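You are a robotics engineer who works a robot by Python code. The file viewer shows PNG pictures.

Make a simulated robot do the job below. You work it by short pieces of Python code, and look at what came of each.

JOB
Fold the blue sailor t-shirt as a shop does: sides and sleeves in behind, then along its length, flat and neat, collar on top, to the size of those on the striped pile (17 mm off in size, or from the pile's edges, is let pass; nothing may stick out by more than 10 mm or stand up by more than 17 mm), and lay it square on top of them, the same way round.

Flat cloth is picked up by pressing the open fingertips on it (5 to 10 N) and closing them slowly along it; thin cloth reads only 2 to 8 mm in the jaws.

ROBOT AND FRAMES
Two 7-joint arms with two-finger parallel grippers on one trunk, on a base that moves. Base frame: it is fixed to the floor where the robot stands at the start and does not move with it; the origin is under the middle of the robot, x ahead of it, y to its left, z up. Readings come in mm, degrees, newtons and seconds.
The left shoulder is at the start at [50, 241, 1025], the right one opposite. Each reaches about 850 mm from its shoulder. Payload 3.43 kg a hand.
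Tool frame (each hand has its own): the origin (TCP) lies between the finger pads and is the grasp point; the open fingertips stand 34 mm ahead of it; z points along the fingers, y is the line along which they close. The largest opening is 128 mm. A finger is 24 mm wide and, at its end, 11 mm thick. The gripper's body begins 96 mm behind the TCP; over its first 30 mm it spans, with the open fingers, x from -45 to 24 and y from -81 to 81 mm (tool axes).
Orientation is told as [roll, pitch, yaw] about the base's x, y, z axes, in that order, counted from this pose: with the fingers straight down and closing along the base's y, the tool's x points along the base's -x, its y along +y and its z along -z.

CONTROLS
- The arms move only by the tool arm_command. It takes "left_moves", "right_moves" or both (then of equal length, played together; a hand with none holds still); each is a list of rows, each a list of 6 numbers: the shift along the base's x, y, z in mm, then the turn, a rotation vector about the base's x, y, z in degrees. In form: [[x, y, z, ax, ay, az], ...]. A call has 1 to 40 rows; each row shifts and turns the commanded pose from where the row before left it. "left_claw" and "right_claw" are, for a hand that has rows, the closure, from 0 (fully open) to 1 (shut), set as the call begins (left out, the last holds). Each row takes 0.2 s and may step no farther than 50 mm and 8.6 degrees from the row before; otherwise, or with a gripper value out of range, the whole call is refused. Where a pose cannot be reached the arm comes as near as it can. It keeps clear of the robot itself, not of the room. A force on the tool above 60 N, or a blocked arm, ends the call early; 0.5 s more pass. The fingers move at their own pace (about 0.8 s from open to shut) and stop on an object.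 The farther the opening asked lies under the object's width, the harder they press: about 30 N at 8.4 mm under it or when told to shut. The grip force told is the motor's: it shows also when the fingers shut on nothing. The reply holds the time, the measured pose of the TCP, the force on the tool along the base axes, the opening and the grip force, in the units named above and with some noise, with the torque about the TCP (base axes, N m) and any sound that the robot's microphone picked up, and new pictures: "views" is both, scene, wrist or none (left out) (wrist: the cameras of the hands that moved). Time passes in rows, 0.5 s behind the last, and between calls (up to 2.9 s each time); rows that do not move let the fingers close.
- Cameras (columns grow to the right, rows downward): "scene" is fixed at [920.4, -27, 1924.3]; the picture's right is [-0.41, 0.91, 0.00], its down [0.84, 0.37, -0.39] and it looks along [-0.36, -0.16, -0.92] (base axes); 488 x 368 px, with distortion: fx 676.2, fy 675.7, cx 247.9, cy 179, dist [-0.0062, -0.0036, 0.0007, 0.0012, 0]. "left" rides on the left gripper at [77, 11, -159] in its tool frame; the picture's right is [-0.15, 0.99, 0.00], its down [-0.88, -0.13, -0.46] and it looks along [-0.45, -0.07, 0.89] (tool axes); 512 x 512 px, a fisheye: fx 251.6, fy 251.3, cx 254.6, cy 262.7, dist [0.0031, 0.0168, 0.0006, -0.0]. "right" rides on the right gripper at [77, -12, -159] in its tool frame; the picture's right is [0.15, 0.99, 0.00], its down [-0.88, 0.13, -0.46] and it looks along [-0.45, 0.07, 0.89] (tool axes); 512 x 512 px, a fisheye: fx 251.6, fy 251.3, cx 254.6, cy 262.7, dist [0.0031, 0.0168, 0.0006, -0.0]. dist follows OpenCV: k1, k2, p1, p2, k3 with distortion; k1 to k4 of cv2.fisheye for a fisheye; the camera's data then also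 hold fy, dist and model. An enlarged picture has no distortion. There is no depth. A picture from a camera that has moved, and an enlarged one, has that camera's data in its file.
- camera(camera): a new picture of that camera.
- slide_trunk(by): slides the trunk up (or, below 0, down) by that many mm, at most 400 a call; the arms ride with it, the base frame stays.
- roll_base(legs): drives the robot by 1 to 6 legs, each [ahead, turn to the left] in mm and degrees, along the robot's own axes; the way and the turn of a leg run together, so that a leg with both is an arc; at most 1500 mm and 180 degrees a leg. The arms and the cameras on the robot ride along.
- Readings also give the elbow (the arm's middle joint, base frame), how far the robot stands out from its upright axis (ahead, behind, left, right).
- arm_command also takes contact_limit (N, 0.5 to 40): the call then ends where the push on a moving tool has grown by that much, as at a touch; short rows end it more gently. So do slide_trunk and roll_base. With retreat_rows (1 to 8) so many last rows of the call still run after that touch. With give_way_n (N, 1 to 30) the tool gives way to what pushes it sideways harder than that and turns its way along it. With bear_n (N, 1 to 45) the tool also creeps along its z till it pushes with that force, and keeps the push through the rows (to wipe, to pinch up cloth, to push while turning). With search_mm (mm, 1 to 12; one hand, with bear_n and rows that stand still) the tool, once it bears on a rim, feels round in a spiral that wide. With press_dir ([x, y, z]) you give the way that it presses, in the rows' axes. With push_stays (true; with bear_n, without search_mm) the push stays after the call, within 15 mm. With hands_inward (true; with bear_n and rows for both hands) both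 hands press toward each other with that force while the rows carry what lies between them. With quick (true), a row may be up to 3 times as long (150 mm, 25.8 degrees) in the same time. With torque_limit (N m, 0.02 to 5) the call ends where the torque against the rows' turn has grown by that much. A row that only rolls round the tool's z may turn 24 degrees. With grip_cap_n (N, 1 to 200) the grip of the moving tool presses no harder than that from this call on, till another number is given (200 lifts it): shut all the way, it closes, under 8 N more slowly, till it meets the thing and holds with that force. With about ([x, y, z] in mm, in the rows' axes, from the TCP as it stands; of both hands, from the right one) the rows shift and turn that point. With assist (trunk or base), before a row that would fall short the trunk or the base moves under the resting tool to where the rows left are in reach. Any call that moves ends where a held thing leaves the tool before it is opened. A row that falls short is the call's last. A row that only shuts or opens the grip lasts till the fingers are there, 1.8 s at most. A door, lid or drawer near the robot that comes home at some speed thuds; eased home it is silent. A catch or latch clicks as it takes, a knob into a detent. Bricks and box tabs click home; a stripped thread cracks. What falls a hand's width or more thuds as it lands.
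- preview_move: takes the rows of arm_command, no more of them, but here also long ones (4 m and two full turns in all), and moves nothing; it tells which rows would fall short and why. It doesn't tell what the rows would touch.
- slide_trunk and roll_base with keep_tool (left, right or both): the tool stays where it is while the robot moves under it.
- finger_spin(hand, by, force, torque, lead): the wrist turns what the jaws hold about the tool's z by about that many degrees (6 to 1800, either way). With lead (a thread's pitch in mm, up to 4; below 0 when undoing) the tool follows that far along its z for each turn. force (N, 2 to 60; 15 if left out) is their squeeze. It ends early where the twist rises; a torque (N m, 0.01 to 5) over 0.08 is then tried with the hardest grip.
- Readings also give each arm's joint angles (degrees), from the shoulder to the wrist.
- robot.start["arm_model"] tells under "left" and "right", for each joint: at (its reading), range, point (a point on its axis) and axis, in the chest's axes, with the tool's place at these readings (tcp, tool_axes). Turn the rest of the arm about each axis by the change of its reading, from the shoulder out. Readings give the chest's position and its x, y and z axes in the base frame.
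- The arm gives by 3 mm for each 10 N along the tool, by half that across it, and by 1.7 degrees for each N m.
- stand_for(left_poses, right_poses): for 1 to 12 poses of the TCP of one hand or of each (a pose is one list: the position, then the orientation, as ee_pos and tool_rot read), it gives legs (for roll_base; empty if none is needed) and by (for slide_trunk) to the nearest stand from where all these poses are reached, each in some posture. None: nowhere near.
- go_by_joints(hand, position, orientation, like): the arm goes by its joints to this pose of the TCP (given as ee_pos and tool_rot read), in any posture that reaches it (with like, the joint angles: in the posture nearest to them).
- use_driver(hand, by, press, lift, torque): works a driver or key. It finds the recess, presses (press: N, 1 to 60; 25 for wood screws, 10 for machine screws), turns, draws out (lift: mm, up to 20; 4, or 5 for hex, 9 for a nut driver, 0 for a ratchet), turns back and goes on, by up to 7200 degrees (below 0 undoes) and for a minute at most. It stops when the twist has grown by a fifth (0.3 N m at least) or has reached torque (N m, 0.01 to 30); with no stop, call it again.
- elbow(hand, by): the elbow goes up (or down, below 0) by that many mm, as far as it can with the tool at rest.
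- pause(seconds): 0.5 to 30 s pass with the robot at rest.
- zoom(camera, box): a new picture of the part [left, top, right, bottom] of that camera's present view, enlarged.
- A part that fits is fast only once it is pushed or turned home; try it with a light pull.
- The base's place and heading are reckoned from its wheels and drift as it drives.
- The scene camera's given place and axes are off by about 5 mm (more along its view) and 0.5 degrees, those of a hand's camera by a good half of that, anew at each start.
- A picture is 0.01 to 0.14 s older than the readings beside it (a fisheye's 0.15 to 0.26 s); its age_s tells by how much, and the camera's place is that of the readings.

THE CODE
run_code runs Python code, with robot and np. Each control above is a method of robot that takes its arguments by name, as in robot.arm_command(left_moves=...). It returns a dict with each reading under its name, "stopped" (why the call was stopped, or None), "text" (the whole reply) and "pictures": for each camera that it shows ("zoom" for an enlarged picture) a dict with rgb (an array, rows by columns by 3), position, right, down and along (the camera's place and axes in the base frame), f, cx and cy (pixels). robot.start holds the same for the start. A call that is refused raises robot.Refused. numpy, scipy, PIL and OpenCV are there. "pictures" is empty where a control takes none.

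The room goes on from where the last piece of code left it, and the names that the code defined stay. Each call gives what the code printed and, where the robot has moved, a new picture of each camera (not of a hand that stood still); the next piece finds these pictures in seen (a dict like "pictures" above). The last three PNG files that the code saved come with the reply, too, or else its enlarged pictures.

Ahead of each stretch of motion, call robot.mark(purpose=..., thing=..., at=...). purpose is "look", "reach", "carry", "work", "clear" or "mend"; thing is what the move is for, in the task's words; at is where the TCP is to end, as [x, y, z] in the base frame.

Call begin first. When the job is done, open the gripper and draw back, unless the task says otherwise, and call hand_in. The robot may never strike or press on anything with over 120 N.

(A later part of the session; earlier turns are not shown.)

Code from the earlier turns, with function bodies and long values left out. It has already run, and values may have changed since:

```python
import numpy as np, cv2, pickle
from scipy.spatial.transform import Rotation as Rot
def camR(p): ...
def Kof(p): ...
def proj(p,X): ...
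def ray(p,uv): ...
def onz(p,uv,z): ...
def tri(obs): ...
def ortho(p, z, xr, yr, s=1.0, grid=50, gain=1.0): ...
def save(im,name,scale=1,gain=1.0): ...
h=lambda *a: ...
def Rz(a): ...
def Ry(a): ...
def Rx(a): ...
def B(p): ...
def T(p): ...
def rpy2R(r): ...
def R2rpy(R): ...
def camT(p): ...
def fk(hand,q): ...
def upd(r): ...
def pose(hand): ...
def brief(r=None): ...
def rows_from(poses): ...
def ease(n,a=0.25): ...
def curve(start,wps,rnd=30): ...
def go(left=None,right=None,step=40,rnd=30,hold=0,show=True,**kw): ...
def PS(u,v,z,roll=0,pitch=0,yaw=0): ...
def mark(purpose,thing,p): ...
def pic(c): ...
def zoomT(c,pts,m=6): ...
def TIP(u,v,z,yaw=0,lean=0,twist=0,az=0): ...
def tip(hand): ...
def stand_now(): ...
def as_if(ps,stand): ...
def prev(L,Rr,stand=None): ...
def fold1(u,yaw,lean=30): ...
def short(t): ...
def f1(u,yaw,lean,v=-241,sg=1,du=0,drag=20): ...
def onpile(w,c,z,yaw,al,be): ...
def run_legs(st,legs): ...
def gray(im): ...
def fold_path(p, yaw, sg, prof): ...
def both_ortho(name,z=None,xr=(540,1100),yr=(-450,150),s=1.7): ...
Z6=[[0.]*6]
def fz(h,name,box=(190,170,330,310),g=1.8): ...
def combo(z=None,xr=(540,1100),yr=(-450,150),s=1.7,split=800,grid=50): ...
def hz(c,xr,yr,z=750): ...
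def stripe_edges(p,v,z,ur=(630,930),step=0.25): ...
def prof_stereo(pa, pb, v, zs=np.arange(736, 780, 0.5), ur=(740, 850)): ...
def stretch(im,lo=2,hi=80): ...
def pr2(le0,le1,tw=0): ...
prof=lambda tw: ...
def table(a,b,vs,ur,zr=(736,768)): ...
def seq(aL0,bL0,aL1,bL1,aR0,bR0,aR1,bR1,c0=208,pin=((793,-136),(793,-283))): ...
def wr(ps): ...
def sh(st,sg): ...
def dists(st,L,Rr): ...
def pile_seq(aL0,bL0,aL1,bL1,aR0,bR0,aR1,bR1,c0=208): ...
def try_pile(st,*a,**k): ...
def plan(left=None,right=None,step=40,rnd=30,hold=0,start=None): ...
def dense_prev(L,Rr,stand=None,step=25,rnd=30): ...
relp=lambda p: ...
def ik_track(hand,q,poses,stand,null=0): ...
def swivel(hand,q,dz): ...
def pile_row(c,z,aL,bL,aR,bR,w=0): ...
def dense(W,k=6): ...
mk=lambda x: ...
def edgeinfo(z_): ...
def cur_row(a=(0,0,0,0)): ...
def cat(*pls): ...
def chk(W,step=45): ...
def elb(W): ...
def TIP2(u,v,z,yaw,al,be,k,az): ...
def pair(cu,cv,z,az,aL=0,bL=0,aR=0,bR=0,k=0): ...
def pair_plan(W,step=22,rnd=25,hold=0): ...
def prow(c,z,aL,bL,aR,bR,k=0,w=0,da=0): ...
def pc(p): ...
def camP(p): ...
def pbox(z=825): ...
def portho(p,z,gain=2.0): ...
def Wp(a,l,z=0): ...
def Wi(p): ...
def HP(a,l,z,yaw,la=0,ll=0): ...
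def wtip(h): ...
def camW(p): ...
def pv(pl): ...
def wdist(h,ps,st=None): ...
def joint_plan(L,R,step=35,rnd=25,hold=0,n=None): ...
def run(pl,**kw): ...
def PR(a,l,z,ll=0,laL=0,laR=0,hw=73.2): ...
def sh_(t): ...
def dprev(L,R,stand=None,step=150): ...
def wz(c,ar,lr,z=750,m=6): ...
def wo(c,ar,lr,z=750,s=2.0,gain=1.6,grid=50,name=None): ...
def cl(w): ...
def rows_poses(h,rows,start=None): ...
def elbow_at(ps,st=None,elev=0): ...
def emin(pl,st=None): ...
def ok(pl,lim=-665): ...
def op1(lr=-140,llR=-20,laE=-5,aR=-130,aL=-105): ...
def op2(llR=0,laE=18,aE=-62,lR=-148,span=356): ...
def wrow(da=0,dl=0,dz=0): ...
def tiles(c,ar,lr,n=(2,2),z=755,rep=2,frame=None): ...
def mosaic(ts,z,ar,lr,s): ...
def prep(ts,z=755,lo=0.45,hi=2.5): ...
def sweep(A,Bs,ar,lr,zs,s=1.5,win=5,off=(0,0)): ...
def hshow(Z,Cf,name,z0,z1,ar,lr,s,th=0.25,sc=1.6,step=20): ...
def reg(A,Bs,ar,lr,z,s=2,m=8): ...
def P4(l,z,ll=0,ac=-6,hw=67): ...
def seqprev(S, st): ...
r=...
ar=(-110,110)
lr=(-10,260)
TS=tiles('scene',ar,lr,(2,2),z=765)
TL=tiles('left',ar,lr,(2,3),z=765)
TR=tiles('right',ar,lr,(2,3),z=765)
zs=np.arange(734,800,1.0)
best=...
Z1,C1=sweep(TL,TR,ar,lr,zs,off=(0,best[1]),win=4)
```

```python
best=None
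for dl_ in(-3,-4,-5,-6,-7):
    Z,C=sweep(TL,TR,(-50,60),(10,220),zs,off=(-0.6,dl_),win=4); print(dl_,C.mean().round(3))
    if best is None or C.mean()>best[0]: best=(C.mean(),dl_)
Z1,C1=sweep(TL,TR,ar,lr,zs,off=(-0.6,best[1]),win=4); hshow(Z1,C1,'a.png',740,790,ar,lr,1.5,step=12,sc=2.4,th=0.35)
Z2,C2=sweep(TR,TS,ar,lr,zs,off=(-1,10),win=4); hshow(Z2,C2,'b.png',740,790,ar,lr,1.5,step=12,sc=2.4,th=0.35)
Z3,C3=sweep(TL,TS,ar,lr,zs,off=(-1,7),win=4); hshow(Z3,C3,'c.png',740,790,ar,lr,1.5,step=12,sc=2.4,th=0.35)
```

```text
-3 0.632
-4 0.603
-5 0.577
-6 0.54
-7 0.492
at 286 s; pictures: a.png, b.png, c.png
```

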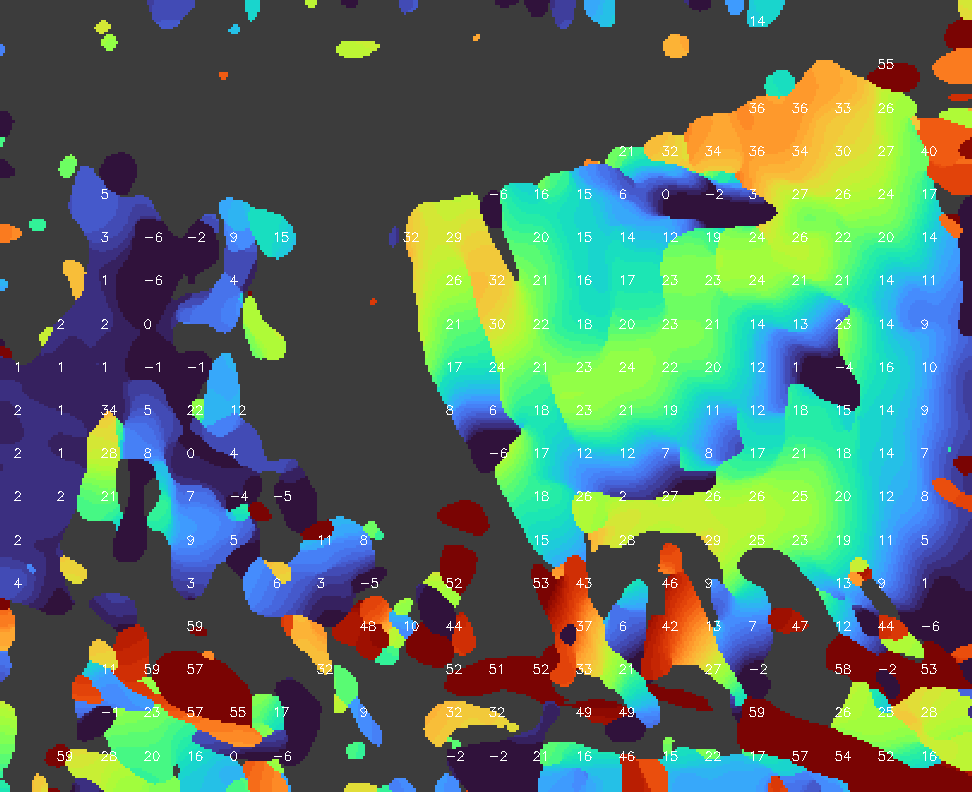

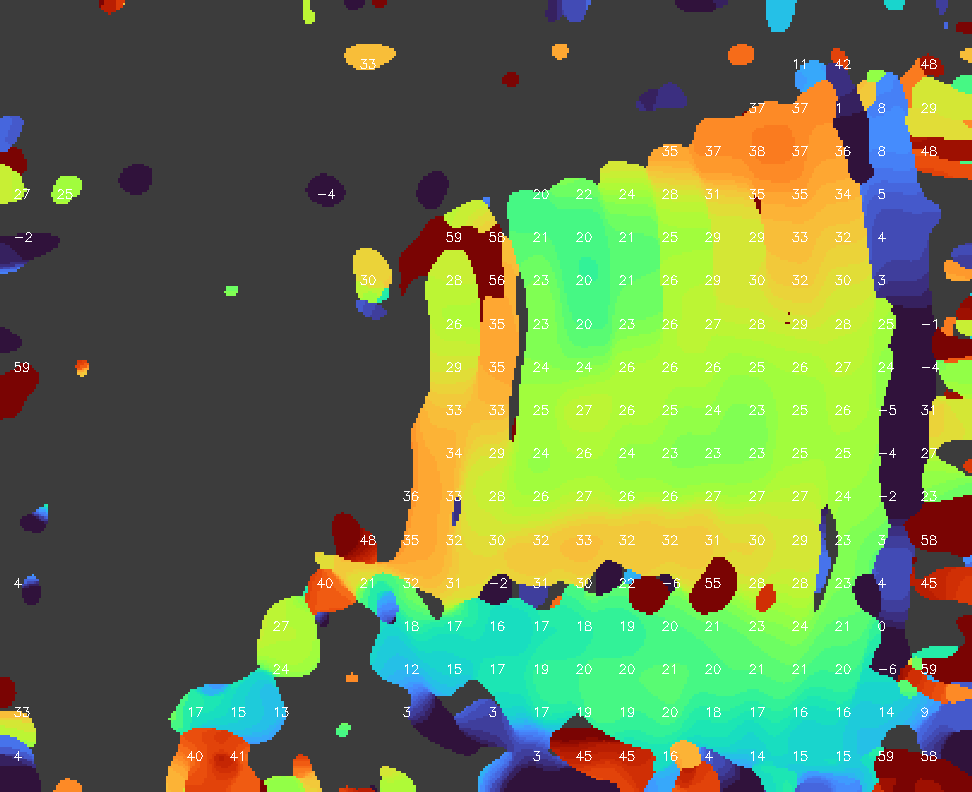

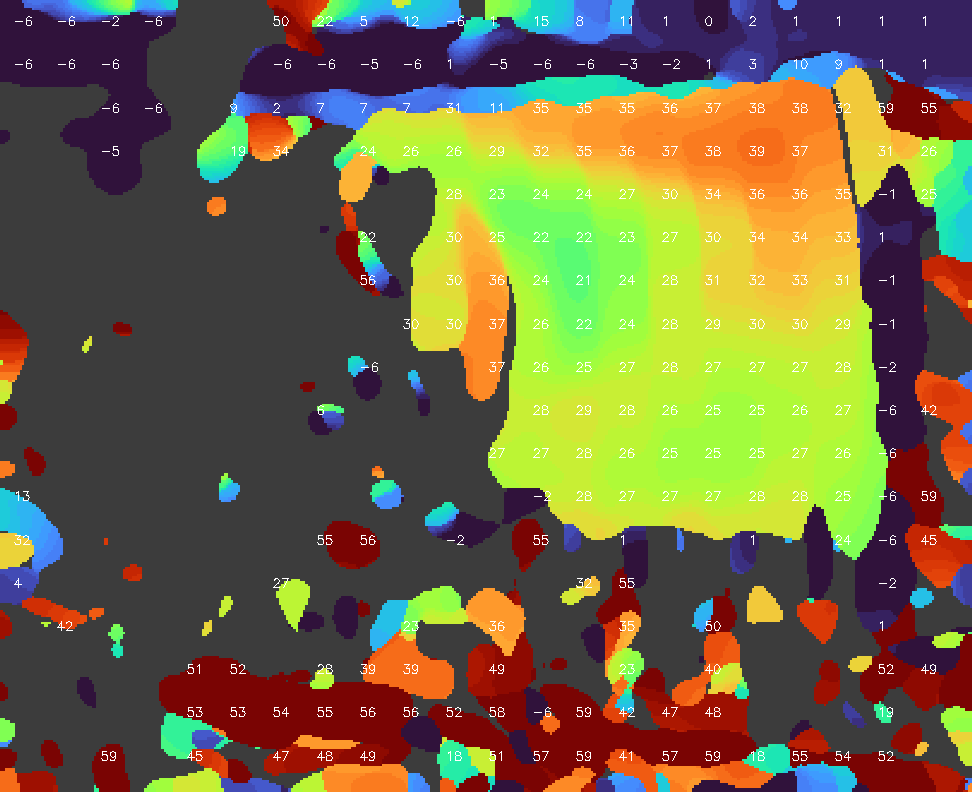

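```python
for tilt in(-7.5,-7,-6.5,-6):
    L=[HP(68.5,215,760,-180,0,-5),HP(68.5,215,752,-180,0,tilt)]
    R=[HP(-63,211,760,-180,0,-5),HP(-63,211,752,-180,0,tilt)]
    pl=joint_plan(L,R,step=10,rnd=5)
    pl2=joint_plan(L+[HP(68.5,215,744,-180,0,tilt)],R+[HP(-63,211,744,-180,0,tilt)],step=10,rnd=5)
    if ok(pl2): break
else: raise SystemExit
print(tilt)
r=run(pl)
r=upd(robot.arm_command(left_moves=Z6*7,right_moves=Z6*7,bear_n=7)); brief(r); print(wtip('left').round(1),wtip('right').round(1))
pr_,_=wo('right',(-110,80),(130,270),745,4.5,name='c.png',gain=2.2)
pl_,_=wo('left',(-50,120),(130,270),745,4.5,name='b.png',gain=2.2)
```

```text
rows 5 | right hand would fall short: row 4 (row 4: the arm would meet the robot's body; short by 4.0 mm and 1.0 degrees; the last pose is in reach with the trunk moved by -300.0 mm; with assist the robot looks for a place from which the rows are in reach) | right elbow v -268
rows 4 | right hand would fall short: row 4 (row 4: the arm would meet the robot's body; short by 4.0 mm and 0.0 degrees; the last pose is in reach with the trunk moved by -300.0 mm; with assist the robot looks for a place from which the rows are in reach) | right elbow v -268
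rows 4 | every row is in reach | right elbow v -268
-6.5
l uvz [709.6  23.7 785.7] rpy [   6.6    0.  -165.1] F [-0.9  1.   0.6] w 54.0 gf 0.0 elb [ 420.  105. 1107.] q [  68.   15.  -91.   61. -100.   71.   28.]
r uvz [583.3 -13.9 785.6] rpy [   6.1    0.2 -165. ] F [ 0.2  0.2 -1.7] w 53.8 gf 0.1 elb [ 653. -268. 1106.] q [  67.  -16. -101.   56. -106.   81.   94.]
base [ 312.7 -330.2] 33.8 chest z 1222.1 out [630.0, 280.0, 360.0, 300.0] t 286.9
tips W [ 68.4 214.5 751.9] [-63.2 211.2 751.8]
l uvz [709.8  23.4 779. ] rpy [   6.7    0.2 -165.1] F [-1.2  2.2  6.8] w 54.0 gf 0.1 elb [ 421.  103. 1104.] q [  67.   14.  -91.   60. -100.   70.   27.]
r uvz [583.7 -14.2 778.3] rpy [   6.4    0.4 -164.9] F [0.9 1.6 6.3] w 53.8 gf 0.0 elb [ 648. -266. 1102.] q [  66.  -16. -101.   54. -106.   80.   94.]
base [ 312.7 -330.2] 33.8 chest z 1222.2 out [630.0, 280.0, 360.0, 300.0] t 288.6
[ 68.7 214.1 745.2] [-62.7 210.6 744.5]
at 289 s; pictures: scene, right, left, c.png, b.png
```

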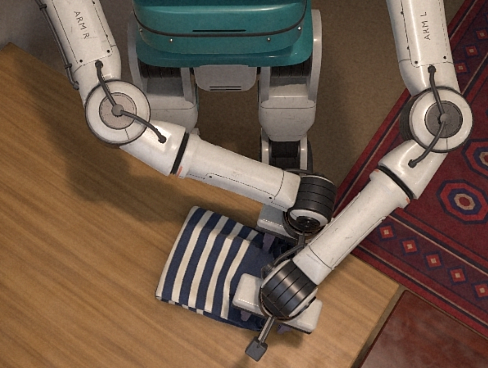

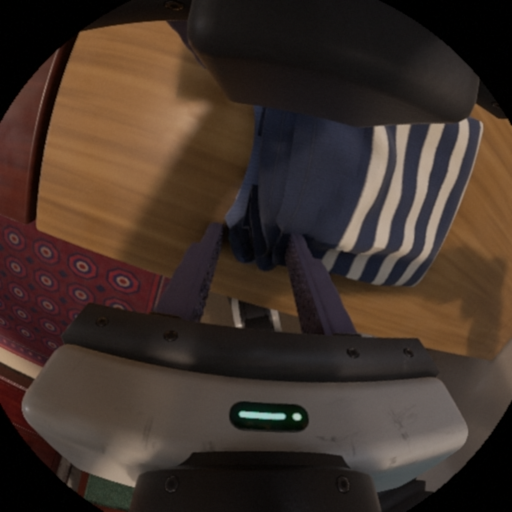

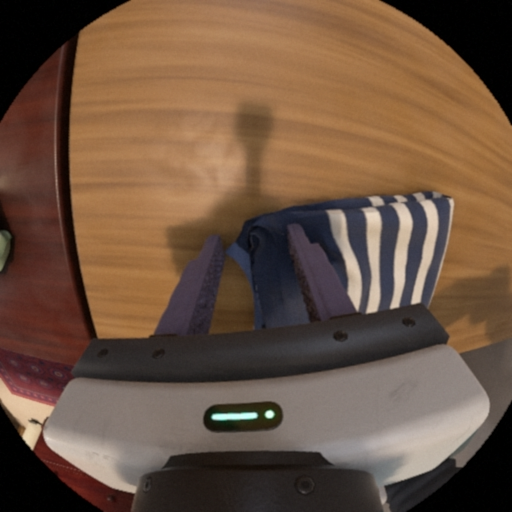

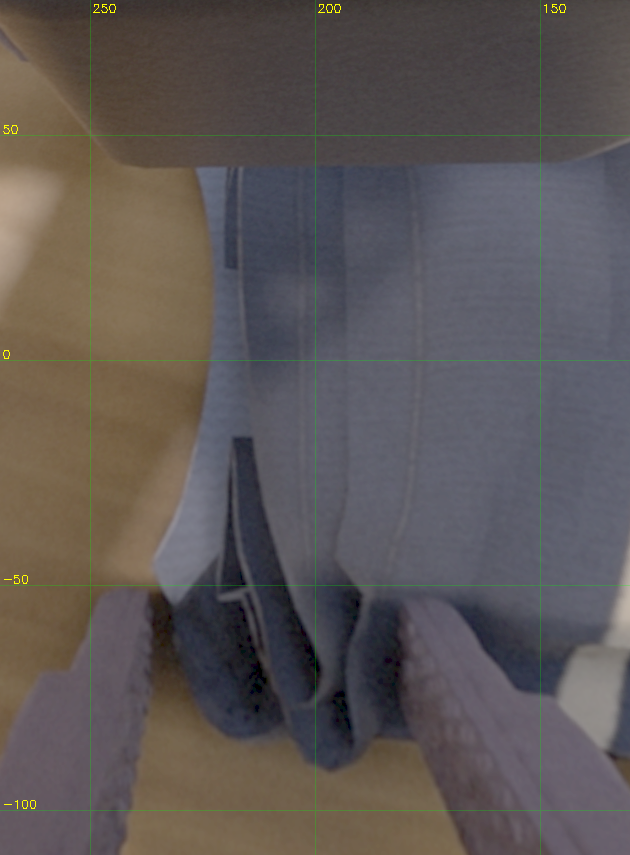

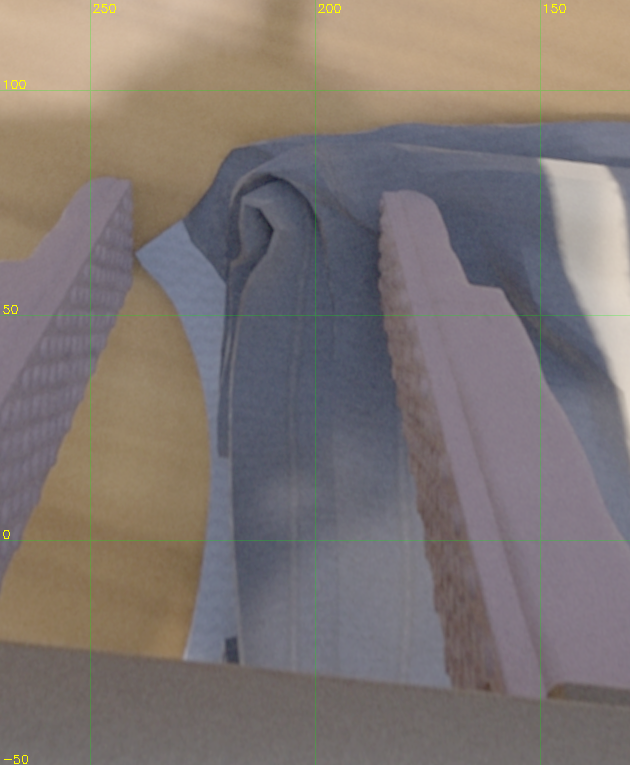

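```python
mark('work','shoulder corners of the folded blue sailor t-shirt',pose('left')[0])
rows=Z6+[wrow(0,-1.15)]*18+Z6*3
r=upd(robot.arm_command(left_moves=rows,right_moves=rows,bear_n=7,left_claw=1,right_claw=1,grip_cap_n=7)); brief(r); print(wtip('left').round(1),wtip('right').round(1))
pr_,_=wo('right',(-110,80),(130,270),752,4.5,name='c.png',gain=2.2)
pl_,_=wo('left',(-50,120),(130,270),752,4.5,name='b.png',gain=2.2)
```

```text
l uvz [714.8   4.7 782.6] rpy [ 6.300e+00  1.000e-01 -1.652e+02] F [-1.9  2.8  6.5] w 8.8 gf 7.3 elb [ 428.   95. 1105.] q [  68.   12.  -91.   60. -101.   71.   30.]
r uvz [588.2 -33.1 781.6] rpy [   5.8    0.4 -164.9] F [-0.1  2.7  7.2] w 13.8 gf 4.6 elb [ 672. -284. 1103.] q [  68.  -11. -102.   63. -107.   80.   97.]
base [ 312.7 -330.2] 33.8 chest z 1222.2 out [620.0, 280.0, 350.0, 300.0] t 296.9
[ 68.6 195.  748.8] [-63.2 191.6 747.8]
at 297 s; pictures: scene, right, left, c.png, b.png
```

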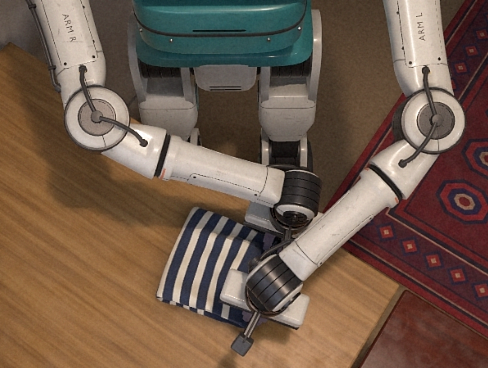

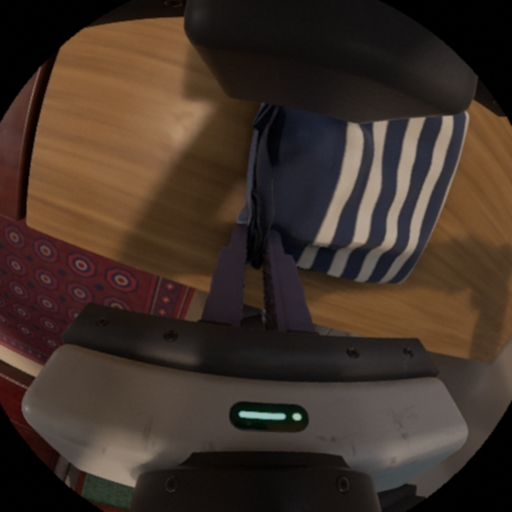

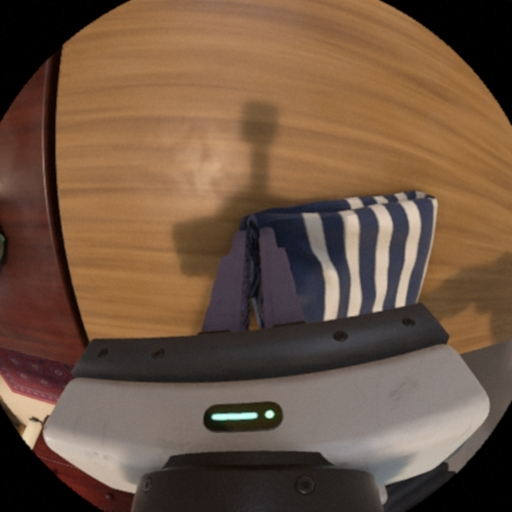

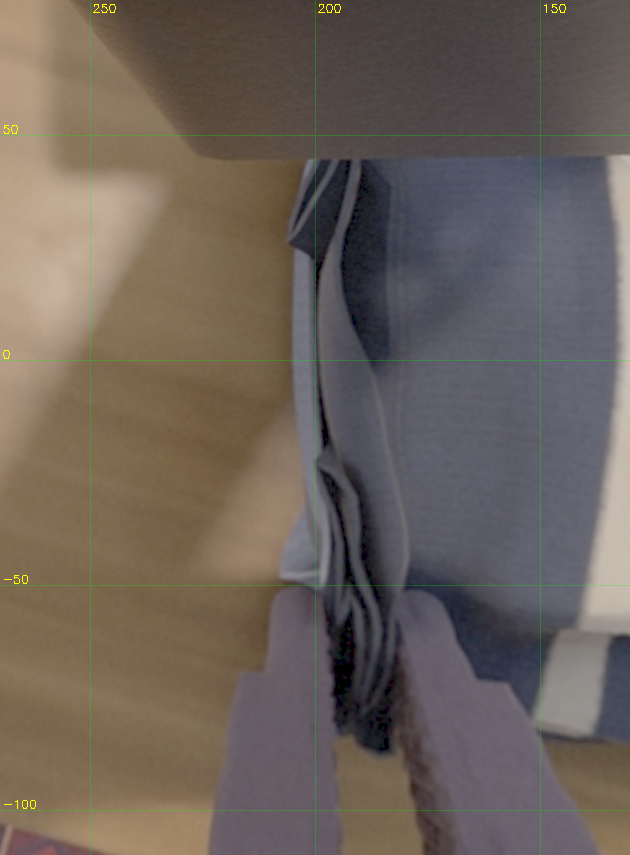

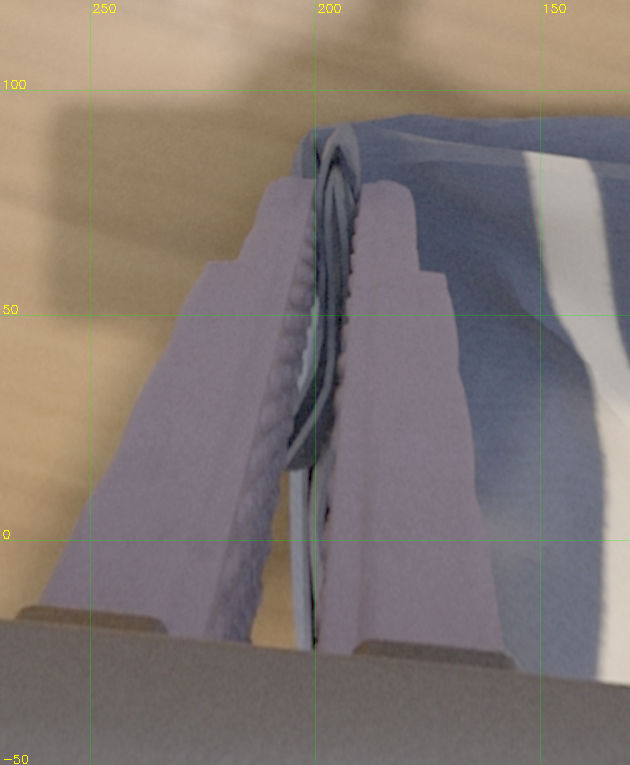

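```python
def P5(l,z,ll=0,dl=1.7): return HP(68.6,l+dl,z,-180,0,ll),HP(-63.2,l-dl,z,-180,0,ll)
mark('carry','folded blue sailor t-shirt',P5(60,1000)[0][0])
r=upd(robot.arm_command(left_moves=Z6*2,right_moves=Z6*2,grip_cap_n=28)); brief(r)
S=[P5(189,772,-5),P5(174,815,-3),P5(135,872,0),P5(85,915,0),P5(65,960,0),P5(65,1010,0)]
pl=joint_plan([x[0] for x in S],[x[1] for x in S],step=20,rnd=25,hold=2)
if ok(pl): r=run(pl)
```

```text
l uvz [714.9   4.7 782.6] rpy [ 6.300e+00  1.000e-01 -1.652e+02] F [-2.   2.7  6.6] w 8.8 gf 7.8 elb [ 428.   95. 1105.] q [  68.   12.  -91.   60. -101.   71.   30.]
r uvz [588.2 -33.  782. ] rpy [   6.1    0.5 -164.8] F [0.4 0.6 7.8] w 8.5 gf 16.4 elb [ 670. -282. 1104.] q [  68.  -12. -102.   62. -107.   80.   97.]
base [ 312.7 -330.2] 33.8 chest z 1222.2 out [620.0, 280.0, 350.0, 300.0] t 297.9
rows 20 | every row is in reach | right elbow v -413
l uvz [ 749.  -123.5 1040.8] rpy [   0.2   -0.2 -164.8] F [ 0.2 -0.7 -0.5] w 7.2 gf 3.0 elb [ 497.   36. 1236.] q [ 92.  -4. -82.  66. -91.  98.  51.]
r uvz [ 623.1 -160.8 1041.6] rpy [ 1.000e-01  1.000e-01 -1.651e+02] F [-0.2 -0.  -1.7] w 7.8 gf 13.5 elb [ 783. -410. 1230.] q [ 91.  20. -80. 113. -86.  99. 112.]
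base [ 312.7 -330.2] 33.8 chest z 1222.1 out [570.0, 280.0, 300.0, 390.0] t 302.2
tips W [  68.3   66.  1006.8] [ -62.8   62.6 1007.6]
at 302 s; pictures: scene, right, left
```

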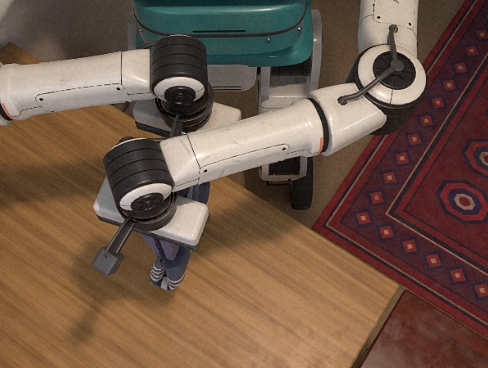

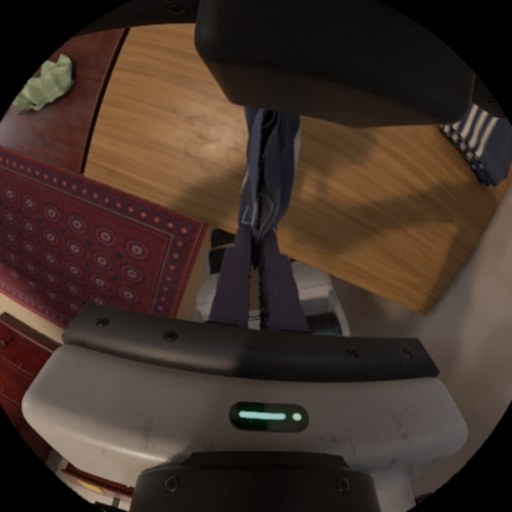

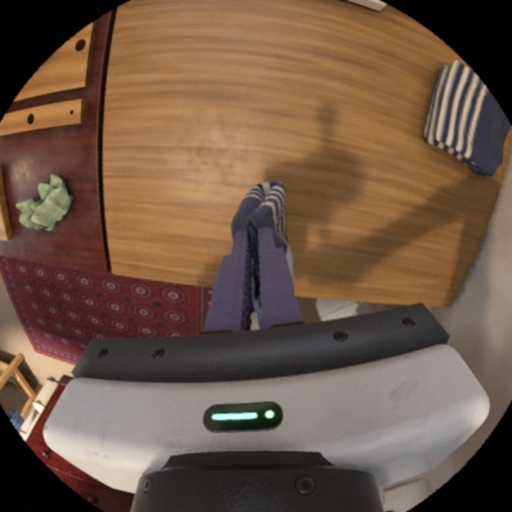

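```python
r=upd(robot.arm_command(left_moves=Z6*3,right_moves=Z6*3,left_claw=1,right_claw=1,grip_cap_n=25)); brief(r)
zl=robot.zoom(camera='left',box=[210,160,310,270])['pictures']['zoom']; save(zl['rgb'],'a.png',scale=1.6,gain=2.2)
zr=robot.zoom(camera='right',box=[195,95,335,270])['pictures']['zoom']; save(zr['rgb'],'b.png',scale=1.7,gain=2.6)
zs=robot.zoom(camera='scene',box=[120,150,240,305])['pictures']['zoom']; save(zs['rgb'],'c.png',scale=2,gain=1.8)
```

```text
l uvz [ 748.4 -124.2 1040.7] rpy [-7.000e-01 -1.000e-01 -1.647e+02] F [ 0.4 -3.2 -0.2] w 5.2 gf 29.9 elb [ 498.   33. 1237.] q [ 92.  -4. -82.  66. -91.  98.  52.]
r uvz [ 622.9 -161.3 1041.5] rpy [   0.6    0.  -164.9] F [ 0.6  1.1 -2.6] w 7.0 gf 22.3 elb [ 783. -408. 1230.] q [ 91.  20. -80. 112. -85.  99. 112.]
base [ 312.7 -330.2] 33.8 chest z 1222.1 out [570.0, 280.0, 300.0, 380.0] t 304.7
at 305 s; pictures: scene, a.png, b.png, c.png
```

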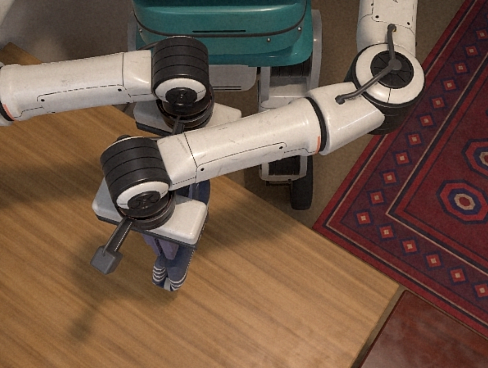

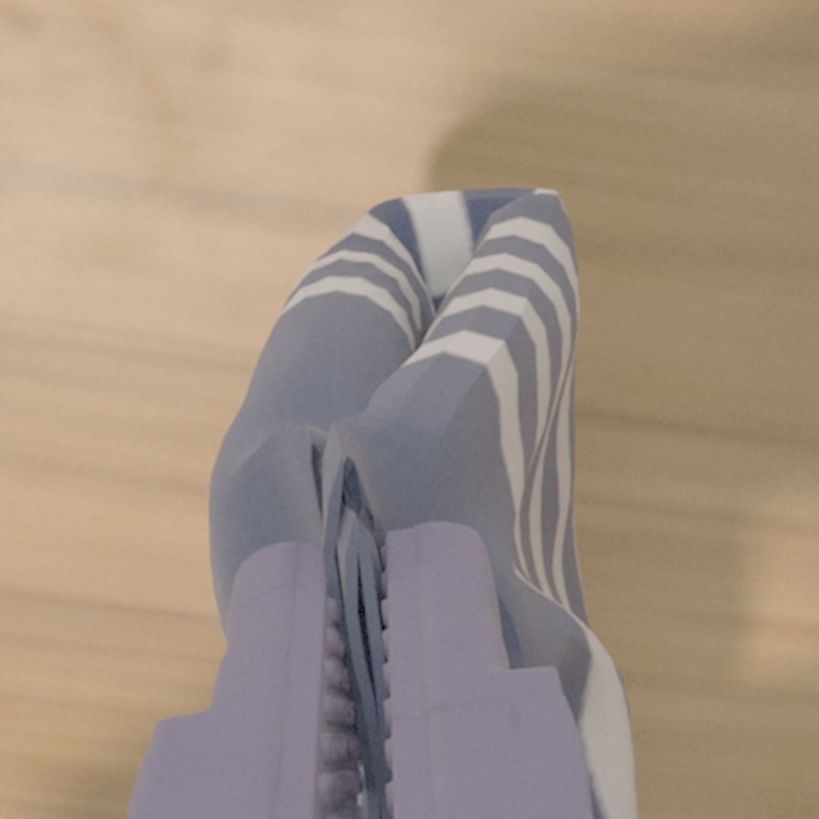

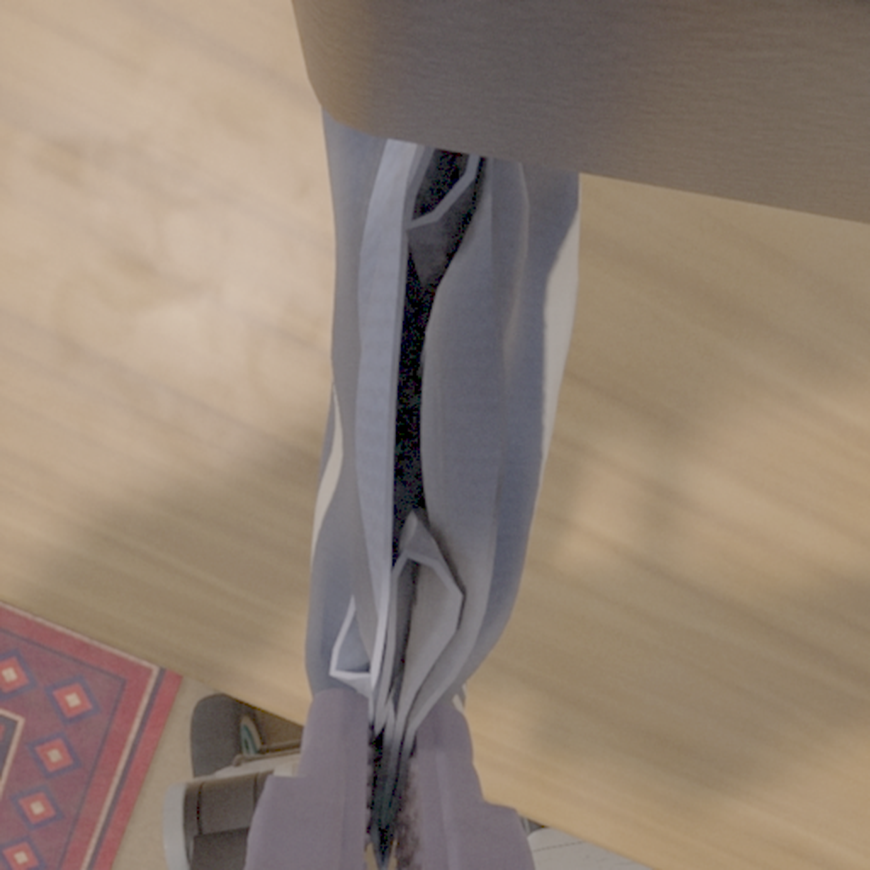

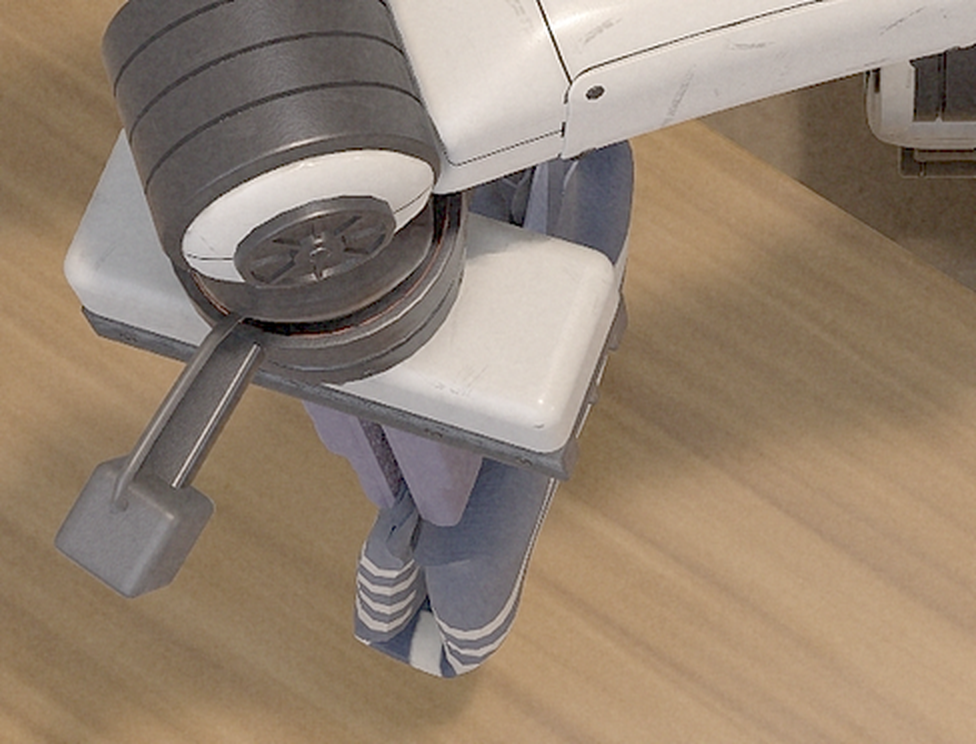

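```python
zl=camT(robot.zoom(camera='left',box=[400,40,512,330])['pictures']['zoom'])
pl_=pic('left'); pr_=pic('right')
save(ortho(pl_,741,(440,1200),(-800,250),0.9,50,1.6),'a.png')
save(ortho(pr_,741,(440,1200),(-800,250),0.9,50,1.6),'b.png')
zp=zoomT('left',[[900,-400,790],[1100,-400,790],[900,-660,790],[1100,-660,790]])
save(ortho(zp,797,(860,1140),(-700,-370),2.6,50,1.8),'c.png')
```

```text
at 305 s; pictures: a.png, b.png, c.png
```

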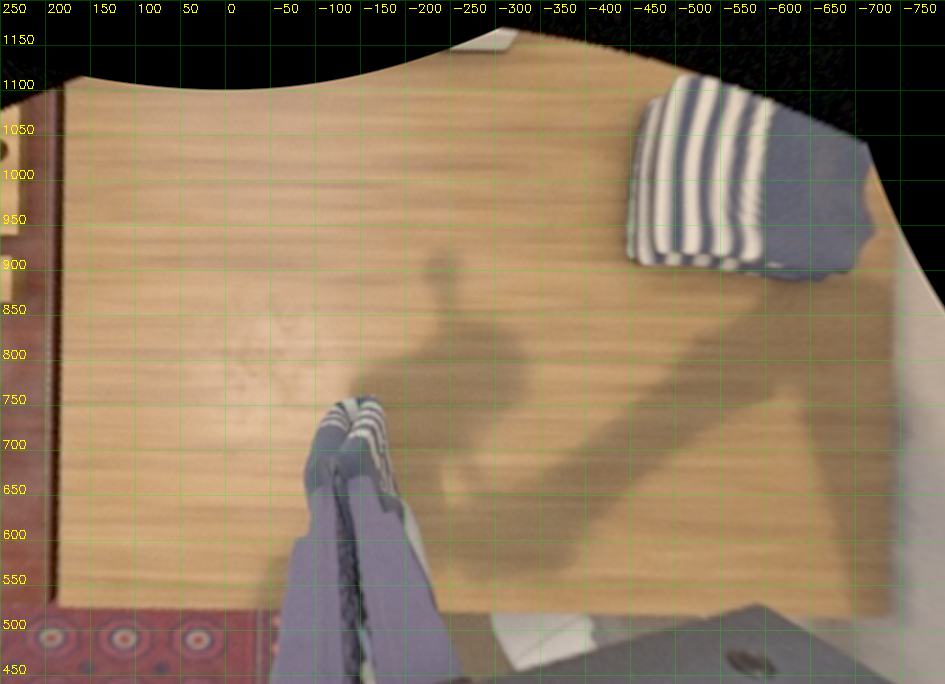

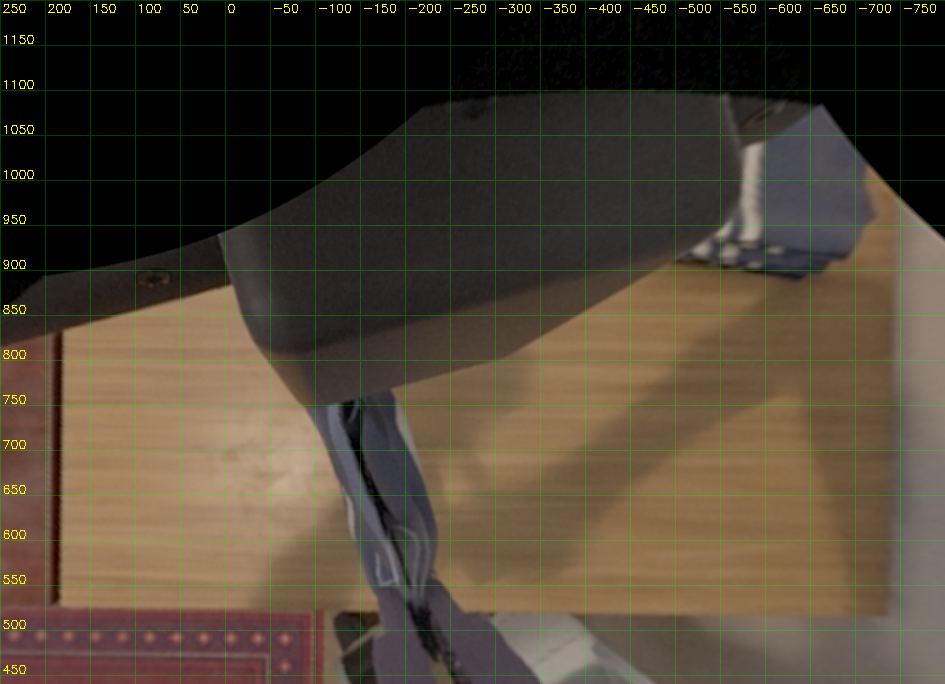

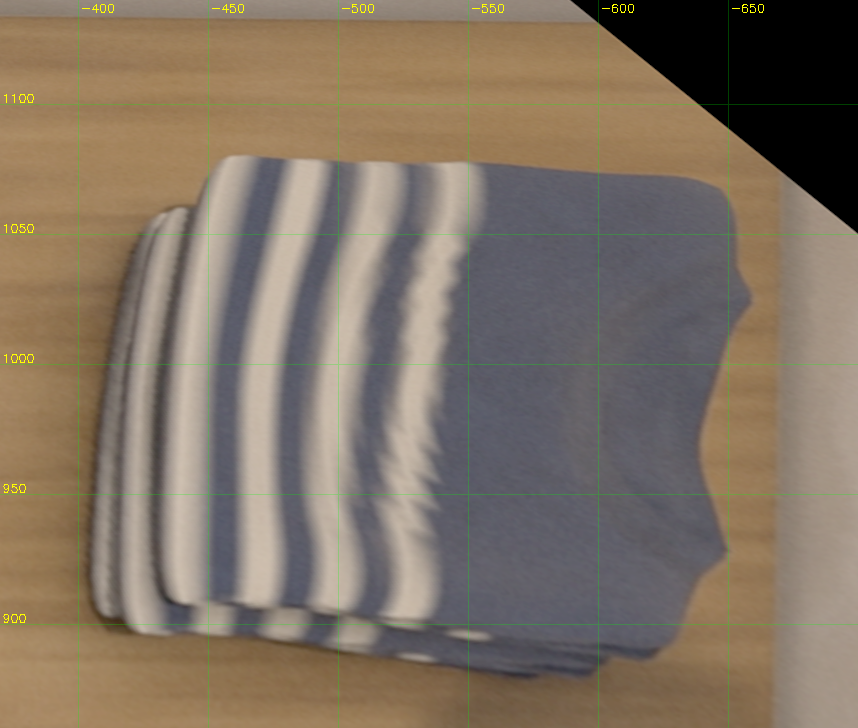

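```python
src='''
PCn=np.array([989.,-434.,0]); PAZ=-4.7
def Pp(w,c,z=0): return PCn+Rz(PAZ)@np.array([w,-c,z],float)
def Pi(p):
    q=(np.asarray(p,float)-PCn)@Rz(PAZ); return q*np.array([1,-1,1])
def QP(w,c,z,lean=0,tw=0,yaw=-180):
    p=Pp(w,c,z); return TIP(p[0],p[1],p[2],yaw,lean,-tw,PAZ)
def Q2(c,z,leL=0,leR=0,twL=0,twR=0,w=0,hw=66): return QP(w+hw,c,z,leL,twL),QP(w-hw,c,z,leR,twR)
def rel(ps,st):
    return (ps[0]-np.array([st[0],st[1],0]))@Rz(st[2])
'''
open('lib11.py','w').write(src); exec(src)
def stprev(S,st):
    Lw=[as_if(x[0],st) for x in S]; Rw=[as_if(x[1],st) for x in S]
    # dense lead-in from the present pair pose
    def dn(h,W):
        out=[pose(h)]
        from scipy.spatial.transform import Slerp
        sl=Slerp([0,1],Rot.from_matrix(np.array([out[0][1],W[0][1]])))
        for t in np.linspace(0,1,7)[1:-1]: out.append((out[0][0]*(1-t)+W[0][0]*t,sl(t).as_matrix()))
        return out+W
    t=robot.preview_move(left_moves=rows_from(dn('left',Lw)),right_moves=rows_from(dn('right',Rw)))['text']
    return t[:150].replace('would fall short','').replace('the arm would meet','')
for h_,v0 in((-22,-400),(-26,-410),(-30,-415),(-34,-420)):
    u0=510-140*np.cos(np.radians(h_))-135*abs(np.sin(np.radians(h_)))
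    for cz in(1130,):
        st=(u0,v0,h_,cz)
        for tL,tR in((22,22),(26,22),(30,22)):
            S=[Q2(0,1000,12,15,tL,tR),Q2(5,975,12,15,tL,tR),Q2(85,900,6,8,tL,tR),Q2(165,838,0,0,tL,tR),Q2(192,836,-6,-6,tL,tR)]
            print(np.round(st),tL,tR,[(wdist('left',a,st),wdist('right',b,st)) for a,b in S][1:],min(round(elbow_at(b,st)[1]) for a,b in S),stprev(S,st))
```

```text
[ 330. -400.  -22. 1130.] 22 22 [(572, 559), (591, 537), (622, 528), (623, 528)] -766 left hand : row 7, 9, 10 (row 7:  the other arm; short by 10.0 mm and 0.0 degrees; no clear posture reaches the last
[ 330. -400.  -22. 1130.] 26 22 [(555, 559), (576, 537), (609, 528), (610, 528)] -766 left hand : row 7, 8 (row 7:  the other arm; short by 17.0 mm and 0.0 degrees; another posture of the arm reaches th
[ 330. -400.  -22. 1130.] 30 22 [(538, 559), (561, 537), (596, 528), (598, 528)] -766 left hand : row 7, 8 (row 7:  the other arm; short by 17.0 mm and 0.0 degrees; another posture of the arm reaches th
[ 325. -410.  -26. 1130.] 22 22 [(554, 581), (572, 559), (602, 550), (603, 550)] -749 left hand : row 7, 8, 9, 10 (row 7:  the other arm; short by 17.0 mm and 0.0 degrees; another posture of the arm rea
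[ 325. -410.  -26. 1130.] 26 22 [(537, 581), (557, 559), (589, 550), (590, 550)] -749 left hand : row 7, 8 (row 7:  the other arm; short by 17.0 mm and 0.0 degrees; another posture of the arm reaches th
[ 325. -410.  -26. 1130.] 30 22 [(520, 581), (542, 559), (576, 550), (578, 550)] -749 left hand : row 7, 8 (row 7:  the other arm; short by 17.0 mm and 0.0 degrees; another posture of the arm reaches th
[ 321. -415.  -30. 1130.] 22 22 [(538, 601), (555, 579), (585, 570), (585, 570)] -726 left hand : row 8 (row 8:  the other arm; short by 25.0 mm and 1.0 degrees; another posture of the arm reaches the l
[ 321. -415.  -30. 1130.] 26 22 [(521, 601), (540, 579), (571, 570), (572, 570)] -726 left hand : row 8, 9 (row 8:  the other arm; short by 27.0 mm and 1.0 degrees; another posture of the arm reaches th
[ 321. -415.  -30. 1130.] 30 22 [(504, 601), (525, 579), (558, 570), (560, 570)] -726 left hand : row 7, 8 (row 7:  the other arm; short by 16.0 mm and 0.0 degrees; another posture of the arm reaches th
[ 318. -420.  -34. 1130.] 22 22 [(522, 619), (538, 598), (567, 589), (567, 589)] -698 left hand : row 1, 2, 9 (row 1:  the other arm; short by 46.0 mm and 5.0 degrees; another posture of the arm reaches
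[ 318. -420.  -34. 1130.] 26 22 [(504, 619), (522, 598), (553, 589), (554, 589)] -698 left hand : row 9, 10 (row 9:  the other arm; short by 20.0 mm and 1.0 degrees; another posture of the arm reaches t
[ 318. -420.  -34. 1130.] 30 22 [(487, 619), (507, 598), (540, 589), (542, 589)] -698 left hand : row 9 (row 9:  the other arm; short by 59.0 mm and 4.0 degrees; another posture of the arm reaches the l
at 305 s; pictures: scene
```

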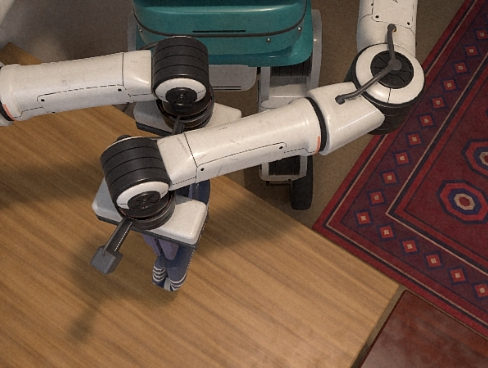

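```python
import itertools
res=[]
for h_ in range(-46,-9,3):
  u0=511-140*np.cos(np.radians(h_))-135*abs(np.sin(np.radians(h_)))
  for v0 in range(-440,-289,15):
    for cz in(1090,):
        st=(u0,v0,h_,cz)
        if sh(st,-1)[1]<-655: continue
        bl=None
        for leL in range(-40,11,2):
            for twL in range(0,33,2):
                ps=QP(66,165,838,leL,twL)
                if np.linalg.norm(wr(ps)-sh(st,1))<=590:
                    cost=np.hypot(min(leL-5,0)*1.0,twL*0.9)
                    if bl is None or cost<bl[0]: bl=(cost,leL,twL)
        br=None
        for leR in range(-16,17,4):
            for twR in range(0,41,2):
                ps=QP(-66,165,838,leR,twR)
                if np.linalg.norm(wr(ps)-sh(st,-1))<=590 and elbow_at(ps,st,10)[1]>-680 and bl and twR>=bl[2]-2:
                    cost=np.hypot(min(leR-5,0)*1.0,twR*0.9)
                    if br is None or cost<br[0]: br=(cost,leR,twR,round(elbow_at(ps,st,10)[1]),round(np.linalg.norm(wr(ps)-sh(st,-1))))
        if bl and br: res.append((round(max(bl[0],br[0])+0.3*min(bl[0],br[0]),1),round(u0),v0,h_,bl[1:],br[1:]))
res.sort()
for x in res[:25]: print(x)
```

```text
(np.float64(27.0), 319, -395, -34, (-2, 18), (-4, 22, -679, 587))
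(np.float64(27.3), 318, -380, -37, (-4, 16), (0, 24, -676, 588))
(np.float64(27.4), 318, -365, -37, (-2, 20), (4, 24, -680, 586))
(np.float64(27.6), 319, -380, -34, (-6, 18), (-4, 22, -673, 586))
(np.float64(27.6), 321, -410, -31, (-6, 16), (-8, 20, -677, 588))
(np.float64(27.8), 321, -380, -31, (-8, 20), (-4, 18, -670, 590))
(np.float64(27.9), 319, -365, -34, (-4, 22), (0, 22, -680, 583))
(np.float64(28.0), 318, -350, -37, (-6, 20), (4, 24, -672, 587))
(np.float64(28.2), 321, -395, -31, (-4, 20), (-8, 20, -674, 586))
(np.float64(28.4), 317, -365, -40, (-6, 14), (8, 26, -679, 590))
(np.float64(29.7), 324, -410, -28, (-8, 18), (-12, 18, -671, 587))
(np.float64(29.8), 319, -350, -34, (-8, 22), (0, 22, -672, 583))
(np.float64(29.9), 318, -335, -37, (-10, 20), (8, 24, -671, 588))
(np.float64(30.1), 324, -395, -28, (-8, 20), (-12, 18, -669, 584))
(np.float64(30.2), 317, -410, -40, (-2, 10), (-4, 28, -678, 588))
(np.float64(30.3), 317, -380, -40, (0, 16), (0, 28, -680, 583))
(np.float64(30.6), 317, -395, -40, (-2, 12), (-4, 28, -673, 586))
(np.float64(30.8), 317, -395, -43, (2, 12), (0, 30, -677, 587))
(np.float64(30.8), 317, -350, -40, (-4, 18), (4, 28, -674, 583))
(np.float64(30.8), 318, -410, -37, (0, 14), (-8, 26, -672, 588))
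(np.float64(31.0), 324, -380, -28, (-12, 20), (-8, 18, -680, 578))
(np.float64(31.3), 317, -380, -43, (-4, 10), (0, 30, -671, 587))
(np.float64(31.3), 317, -365, -43, (-2, 14), (4, 30, -673, 586))
(np.float64(31.3), 321, -365, -31, (-6, 24), (-8, 22, -677, 574))
(np.float64(31.4), 317, -395, -46, (0, 8), (4, 32, -680, 588))
at 305 s; pictures: none, as the robot has not moved
```

```python
def layseq(p):
    sL0,sR0,tL0,tR0,eL,eR,tL1,tR1=p
    f=lambda t,a,b:a+(b-a)*t
    return [Q2(0,1005,sL0,sR0,tL0,tR0),Q2(5,975,sL0,sR0,tL0,tR0)]+[Q2(f(t,5,165),f(t,975,838),f(t,sL0,eL),f(t,sR0,eR),f(t,tL0,tL1),f(t,tR0,tR1)) for t in(.33,.66,1)]+[Q2(190,836,eL-6,eR-5,tL1,tR1)]
def stprev2(S,st):
    from scipy.spatial.transform import Slerp
    Lw=[as_if(x[0],st) for x in S]; Rw=[as_if(x[1],st) for x in S]
    tp=lambda ps: ps[0]+34*ps[1][:,2]
    out={}
    c0=(tip('left')+tip('right'))/2; c1=(tp(Lw[0])+tp(Rw[0]))/2
    d0=(tip('left')-tip('right'))/2; d1=(tp(Lw[0])-tp(Rw[0]))/2
    for h,W,sg in(('left',Lw,1),('right',Rw,-1)):
        o=[pose(h)]; sl=Slerp([0,1],Rot.from_matrix(np.array([o[0][1],W[0][1]])))
        for t in np.linspace(0,1,7)[1:-1]:
            d=d0*(1-t)+d1*t; d*=66.5/np.linalg.norm(d); tt=t if h=='left' else min(1,t*1.25); Rm=sl(tt).as_matrix()
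            o.append((c0*(1-t)+c1*t+sg*d-34*Rm[:,2],Rm))
        out[h+'_moves']=rows_from(o+W)
    return robot.preview_move(**out)['text'][:170].replace('would fall short','').replace('the arm would meet','')
for st in[(318,-355,-37,1130),(319,-360,-34,1130),(321,-365,-31,1130),(319,-345,-34,1130)]:
    for p in[(0,18,12,28,-8,4,20,26),(0,20,10,26,-10,6,18,25),(-4,16,10,26,-12,2,18,24)]:
        S=layseq(p)
        print(st,p,[(wdist('left',a,st),wdist('right',b,st)) for a,b in S][1::2],[round(elbow_at(b,st,10)[1]) for a,b in S][1:],'\n    ',stprev2(S,st))
```

```text
(318, -355, -37, 1130) (0, 18, 12, 28, -8, 4, 20, 26) [(564, 588), (568, 578), (582, 580)] [-619, -649, -670, -684, -686] 
     right hand : row 6, 7, 8 (row 6:  the robot's body; short by 34.0 mm and 0.0 degrees; no clear posture reaches the last pose from here; 
(318, -355, -37, 1130) (0, 20, 10, 26, -10, 6, 18, 25) [(573, 594), (573, 583), (584, 584)] [-612, -645, -668, -683, -685] 
     right hand : row 6, 7, 8, 9 (row 6:  the robot's body; short by 37.0 mm and 0.0 degrees; no clear posture reaches the last pose from her
(318, -355, -37, 1130) (-4, 16, 10, 26, -12, 2, 18, 24) [(567, 598), (567, 587), (580, 589)] [-595, -629, -652, -667, -668] 
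     right hand : row 6, 7, 8, 9 (row 6:  the robot's body; short by 46.0 mm and 0.0 degrees; no clear posture reaches the last pose from her
(319, -360, -34, 1130) (0, 18, 12, 28, -8, 4, 20, 26) [(573, 577), (577, 565), (591, 567)] [-640, -669, -691, -707, -709] 
     right hand : row 6, 7 (row 6:  the robot's body; short by 17.0 mm and 0.0 degrees; the last pose is in reach with the trunk moved by -20
(319, -360, -34, 1130) (0, 20, 10, 26, -10, 6, 18, 25) [(582, 583), (582, 570), (593, 571)] [-637, -667, -690, -707, -709] 
     right hand : row 6, 7 (row 6:  the robot's body; short by 19.0 mm and 0.0 degrees; the last pose is in reach with the trunk moved by -20
(319, -360, -34, 1130) (-4, 16, 10, 26, -12, 2, 18, 24) [(575, 587), (576, 575), (589, 576)] [-621, -653, -676, -692, -693] 
     right hand : row 6, 7, 8 (row 6:  the robot's body; short by 29.0 mm and 0.0 degrees; the last pose is in reach with the trunk moved by 
(321, -365, -31, 1130) (0, 18, 12, 28, -8, 4, 20, 26) [(581, 565), (585, 552), (599, 553)] [-660, -689, -711, -727, -729] 
     every row is in reach
(321, -365, -31, 1130) (0, 20, 10, 26, -10, 6, 18, 25) [(590, 570), (590, 556), (601, 556)] [-658, -688, -711, -728, -730] 
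     every row is in reach
(321, -365, -31, 1130) (-4, 16, 10, 26, -12, 2, 18, 24) [(583, 575), (584, 561), (597, 562)] [-644, -674, -697, -714, -716] 
     right hand : row 6, 7 (row 6:  the robot's body; short by 10.0 mm and 0.0 degrees; the last pose is in reach with the trunk moved by -20
(319, -345, -34, 1130) (0, 18, 12, 28, -8, 4, 20, 26) [(580, 574), (586, 565), (601, 568)] [-636, -664, -684, -699, -701] 
     right hand : row 6, 7 (row 6:  the robot's body; short by 9.0 mm and 0.0 degrees; the last pose is in reach with the trunk moved by -200
(319, -345, -34, 1130) (0, 20, 10, 26, -10, 6, 18, 25) [(589, 581), (591, 570), (603, 572)] [-633, -662, -683, -698, -700] 
     right hand : row 6, 7 (row 6:  the robot's body; short by 12.0 mm and 0.0 degrees; the last pose is in reach with the trunk moved by -20
(319, -345, -34, 1130) (-4, 16, 10, 26, -12, 2, 18, 24) [(582, 585), (584, 574), (598, 576)] [-618, -647, -669, -684, -685] 
     right hand : row 6, 7, 8 (row 6:  the robot's body; short by 22.0 mm and 0.0 degrees; the last pose is in reach with the trunk moved by
at 305 s; pictures: scene
```

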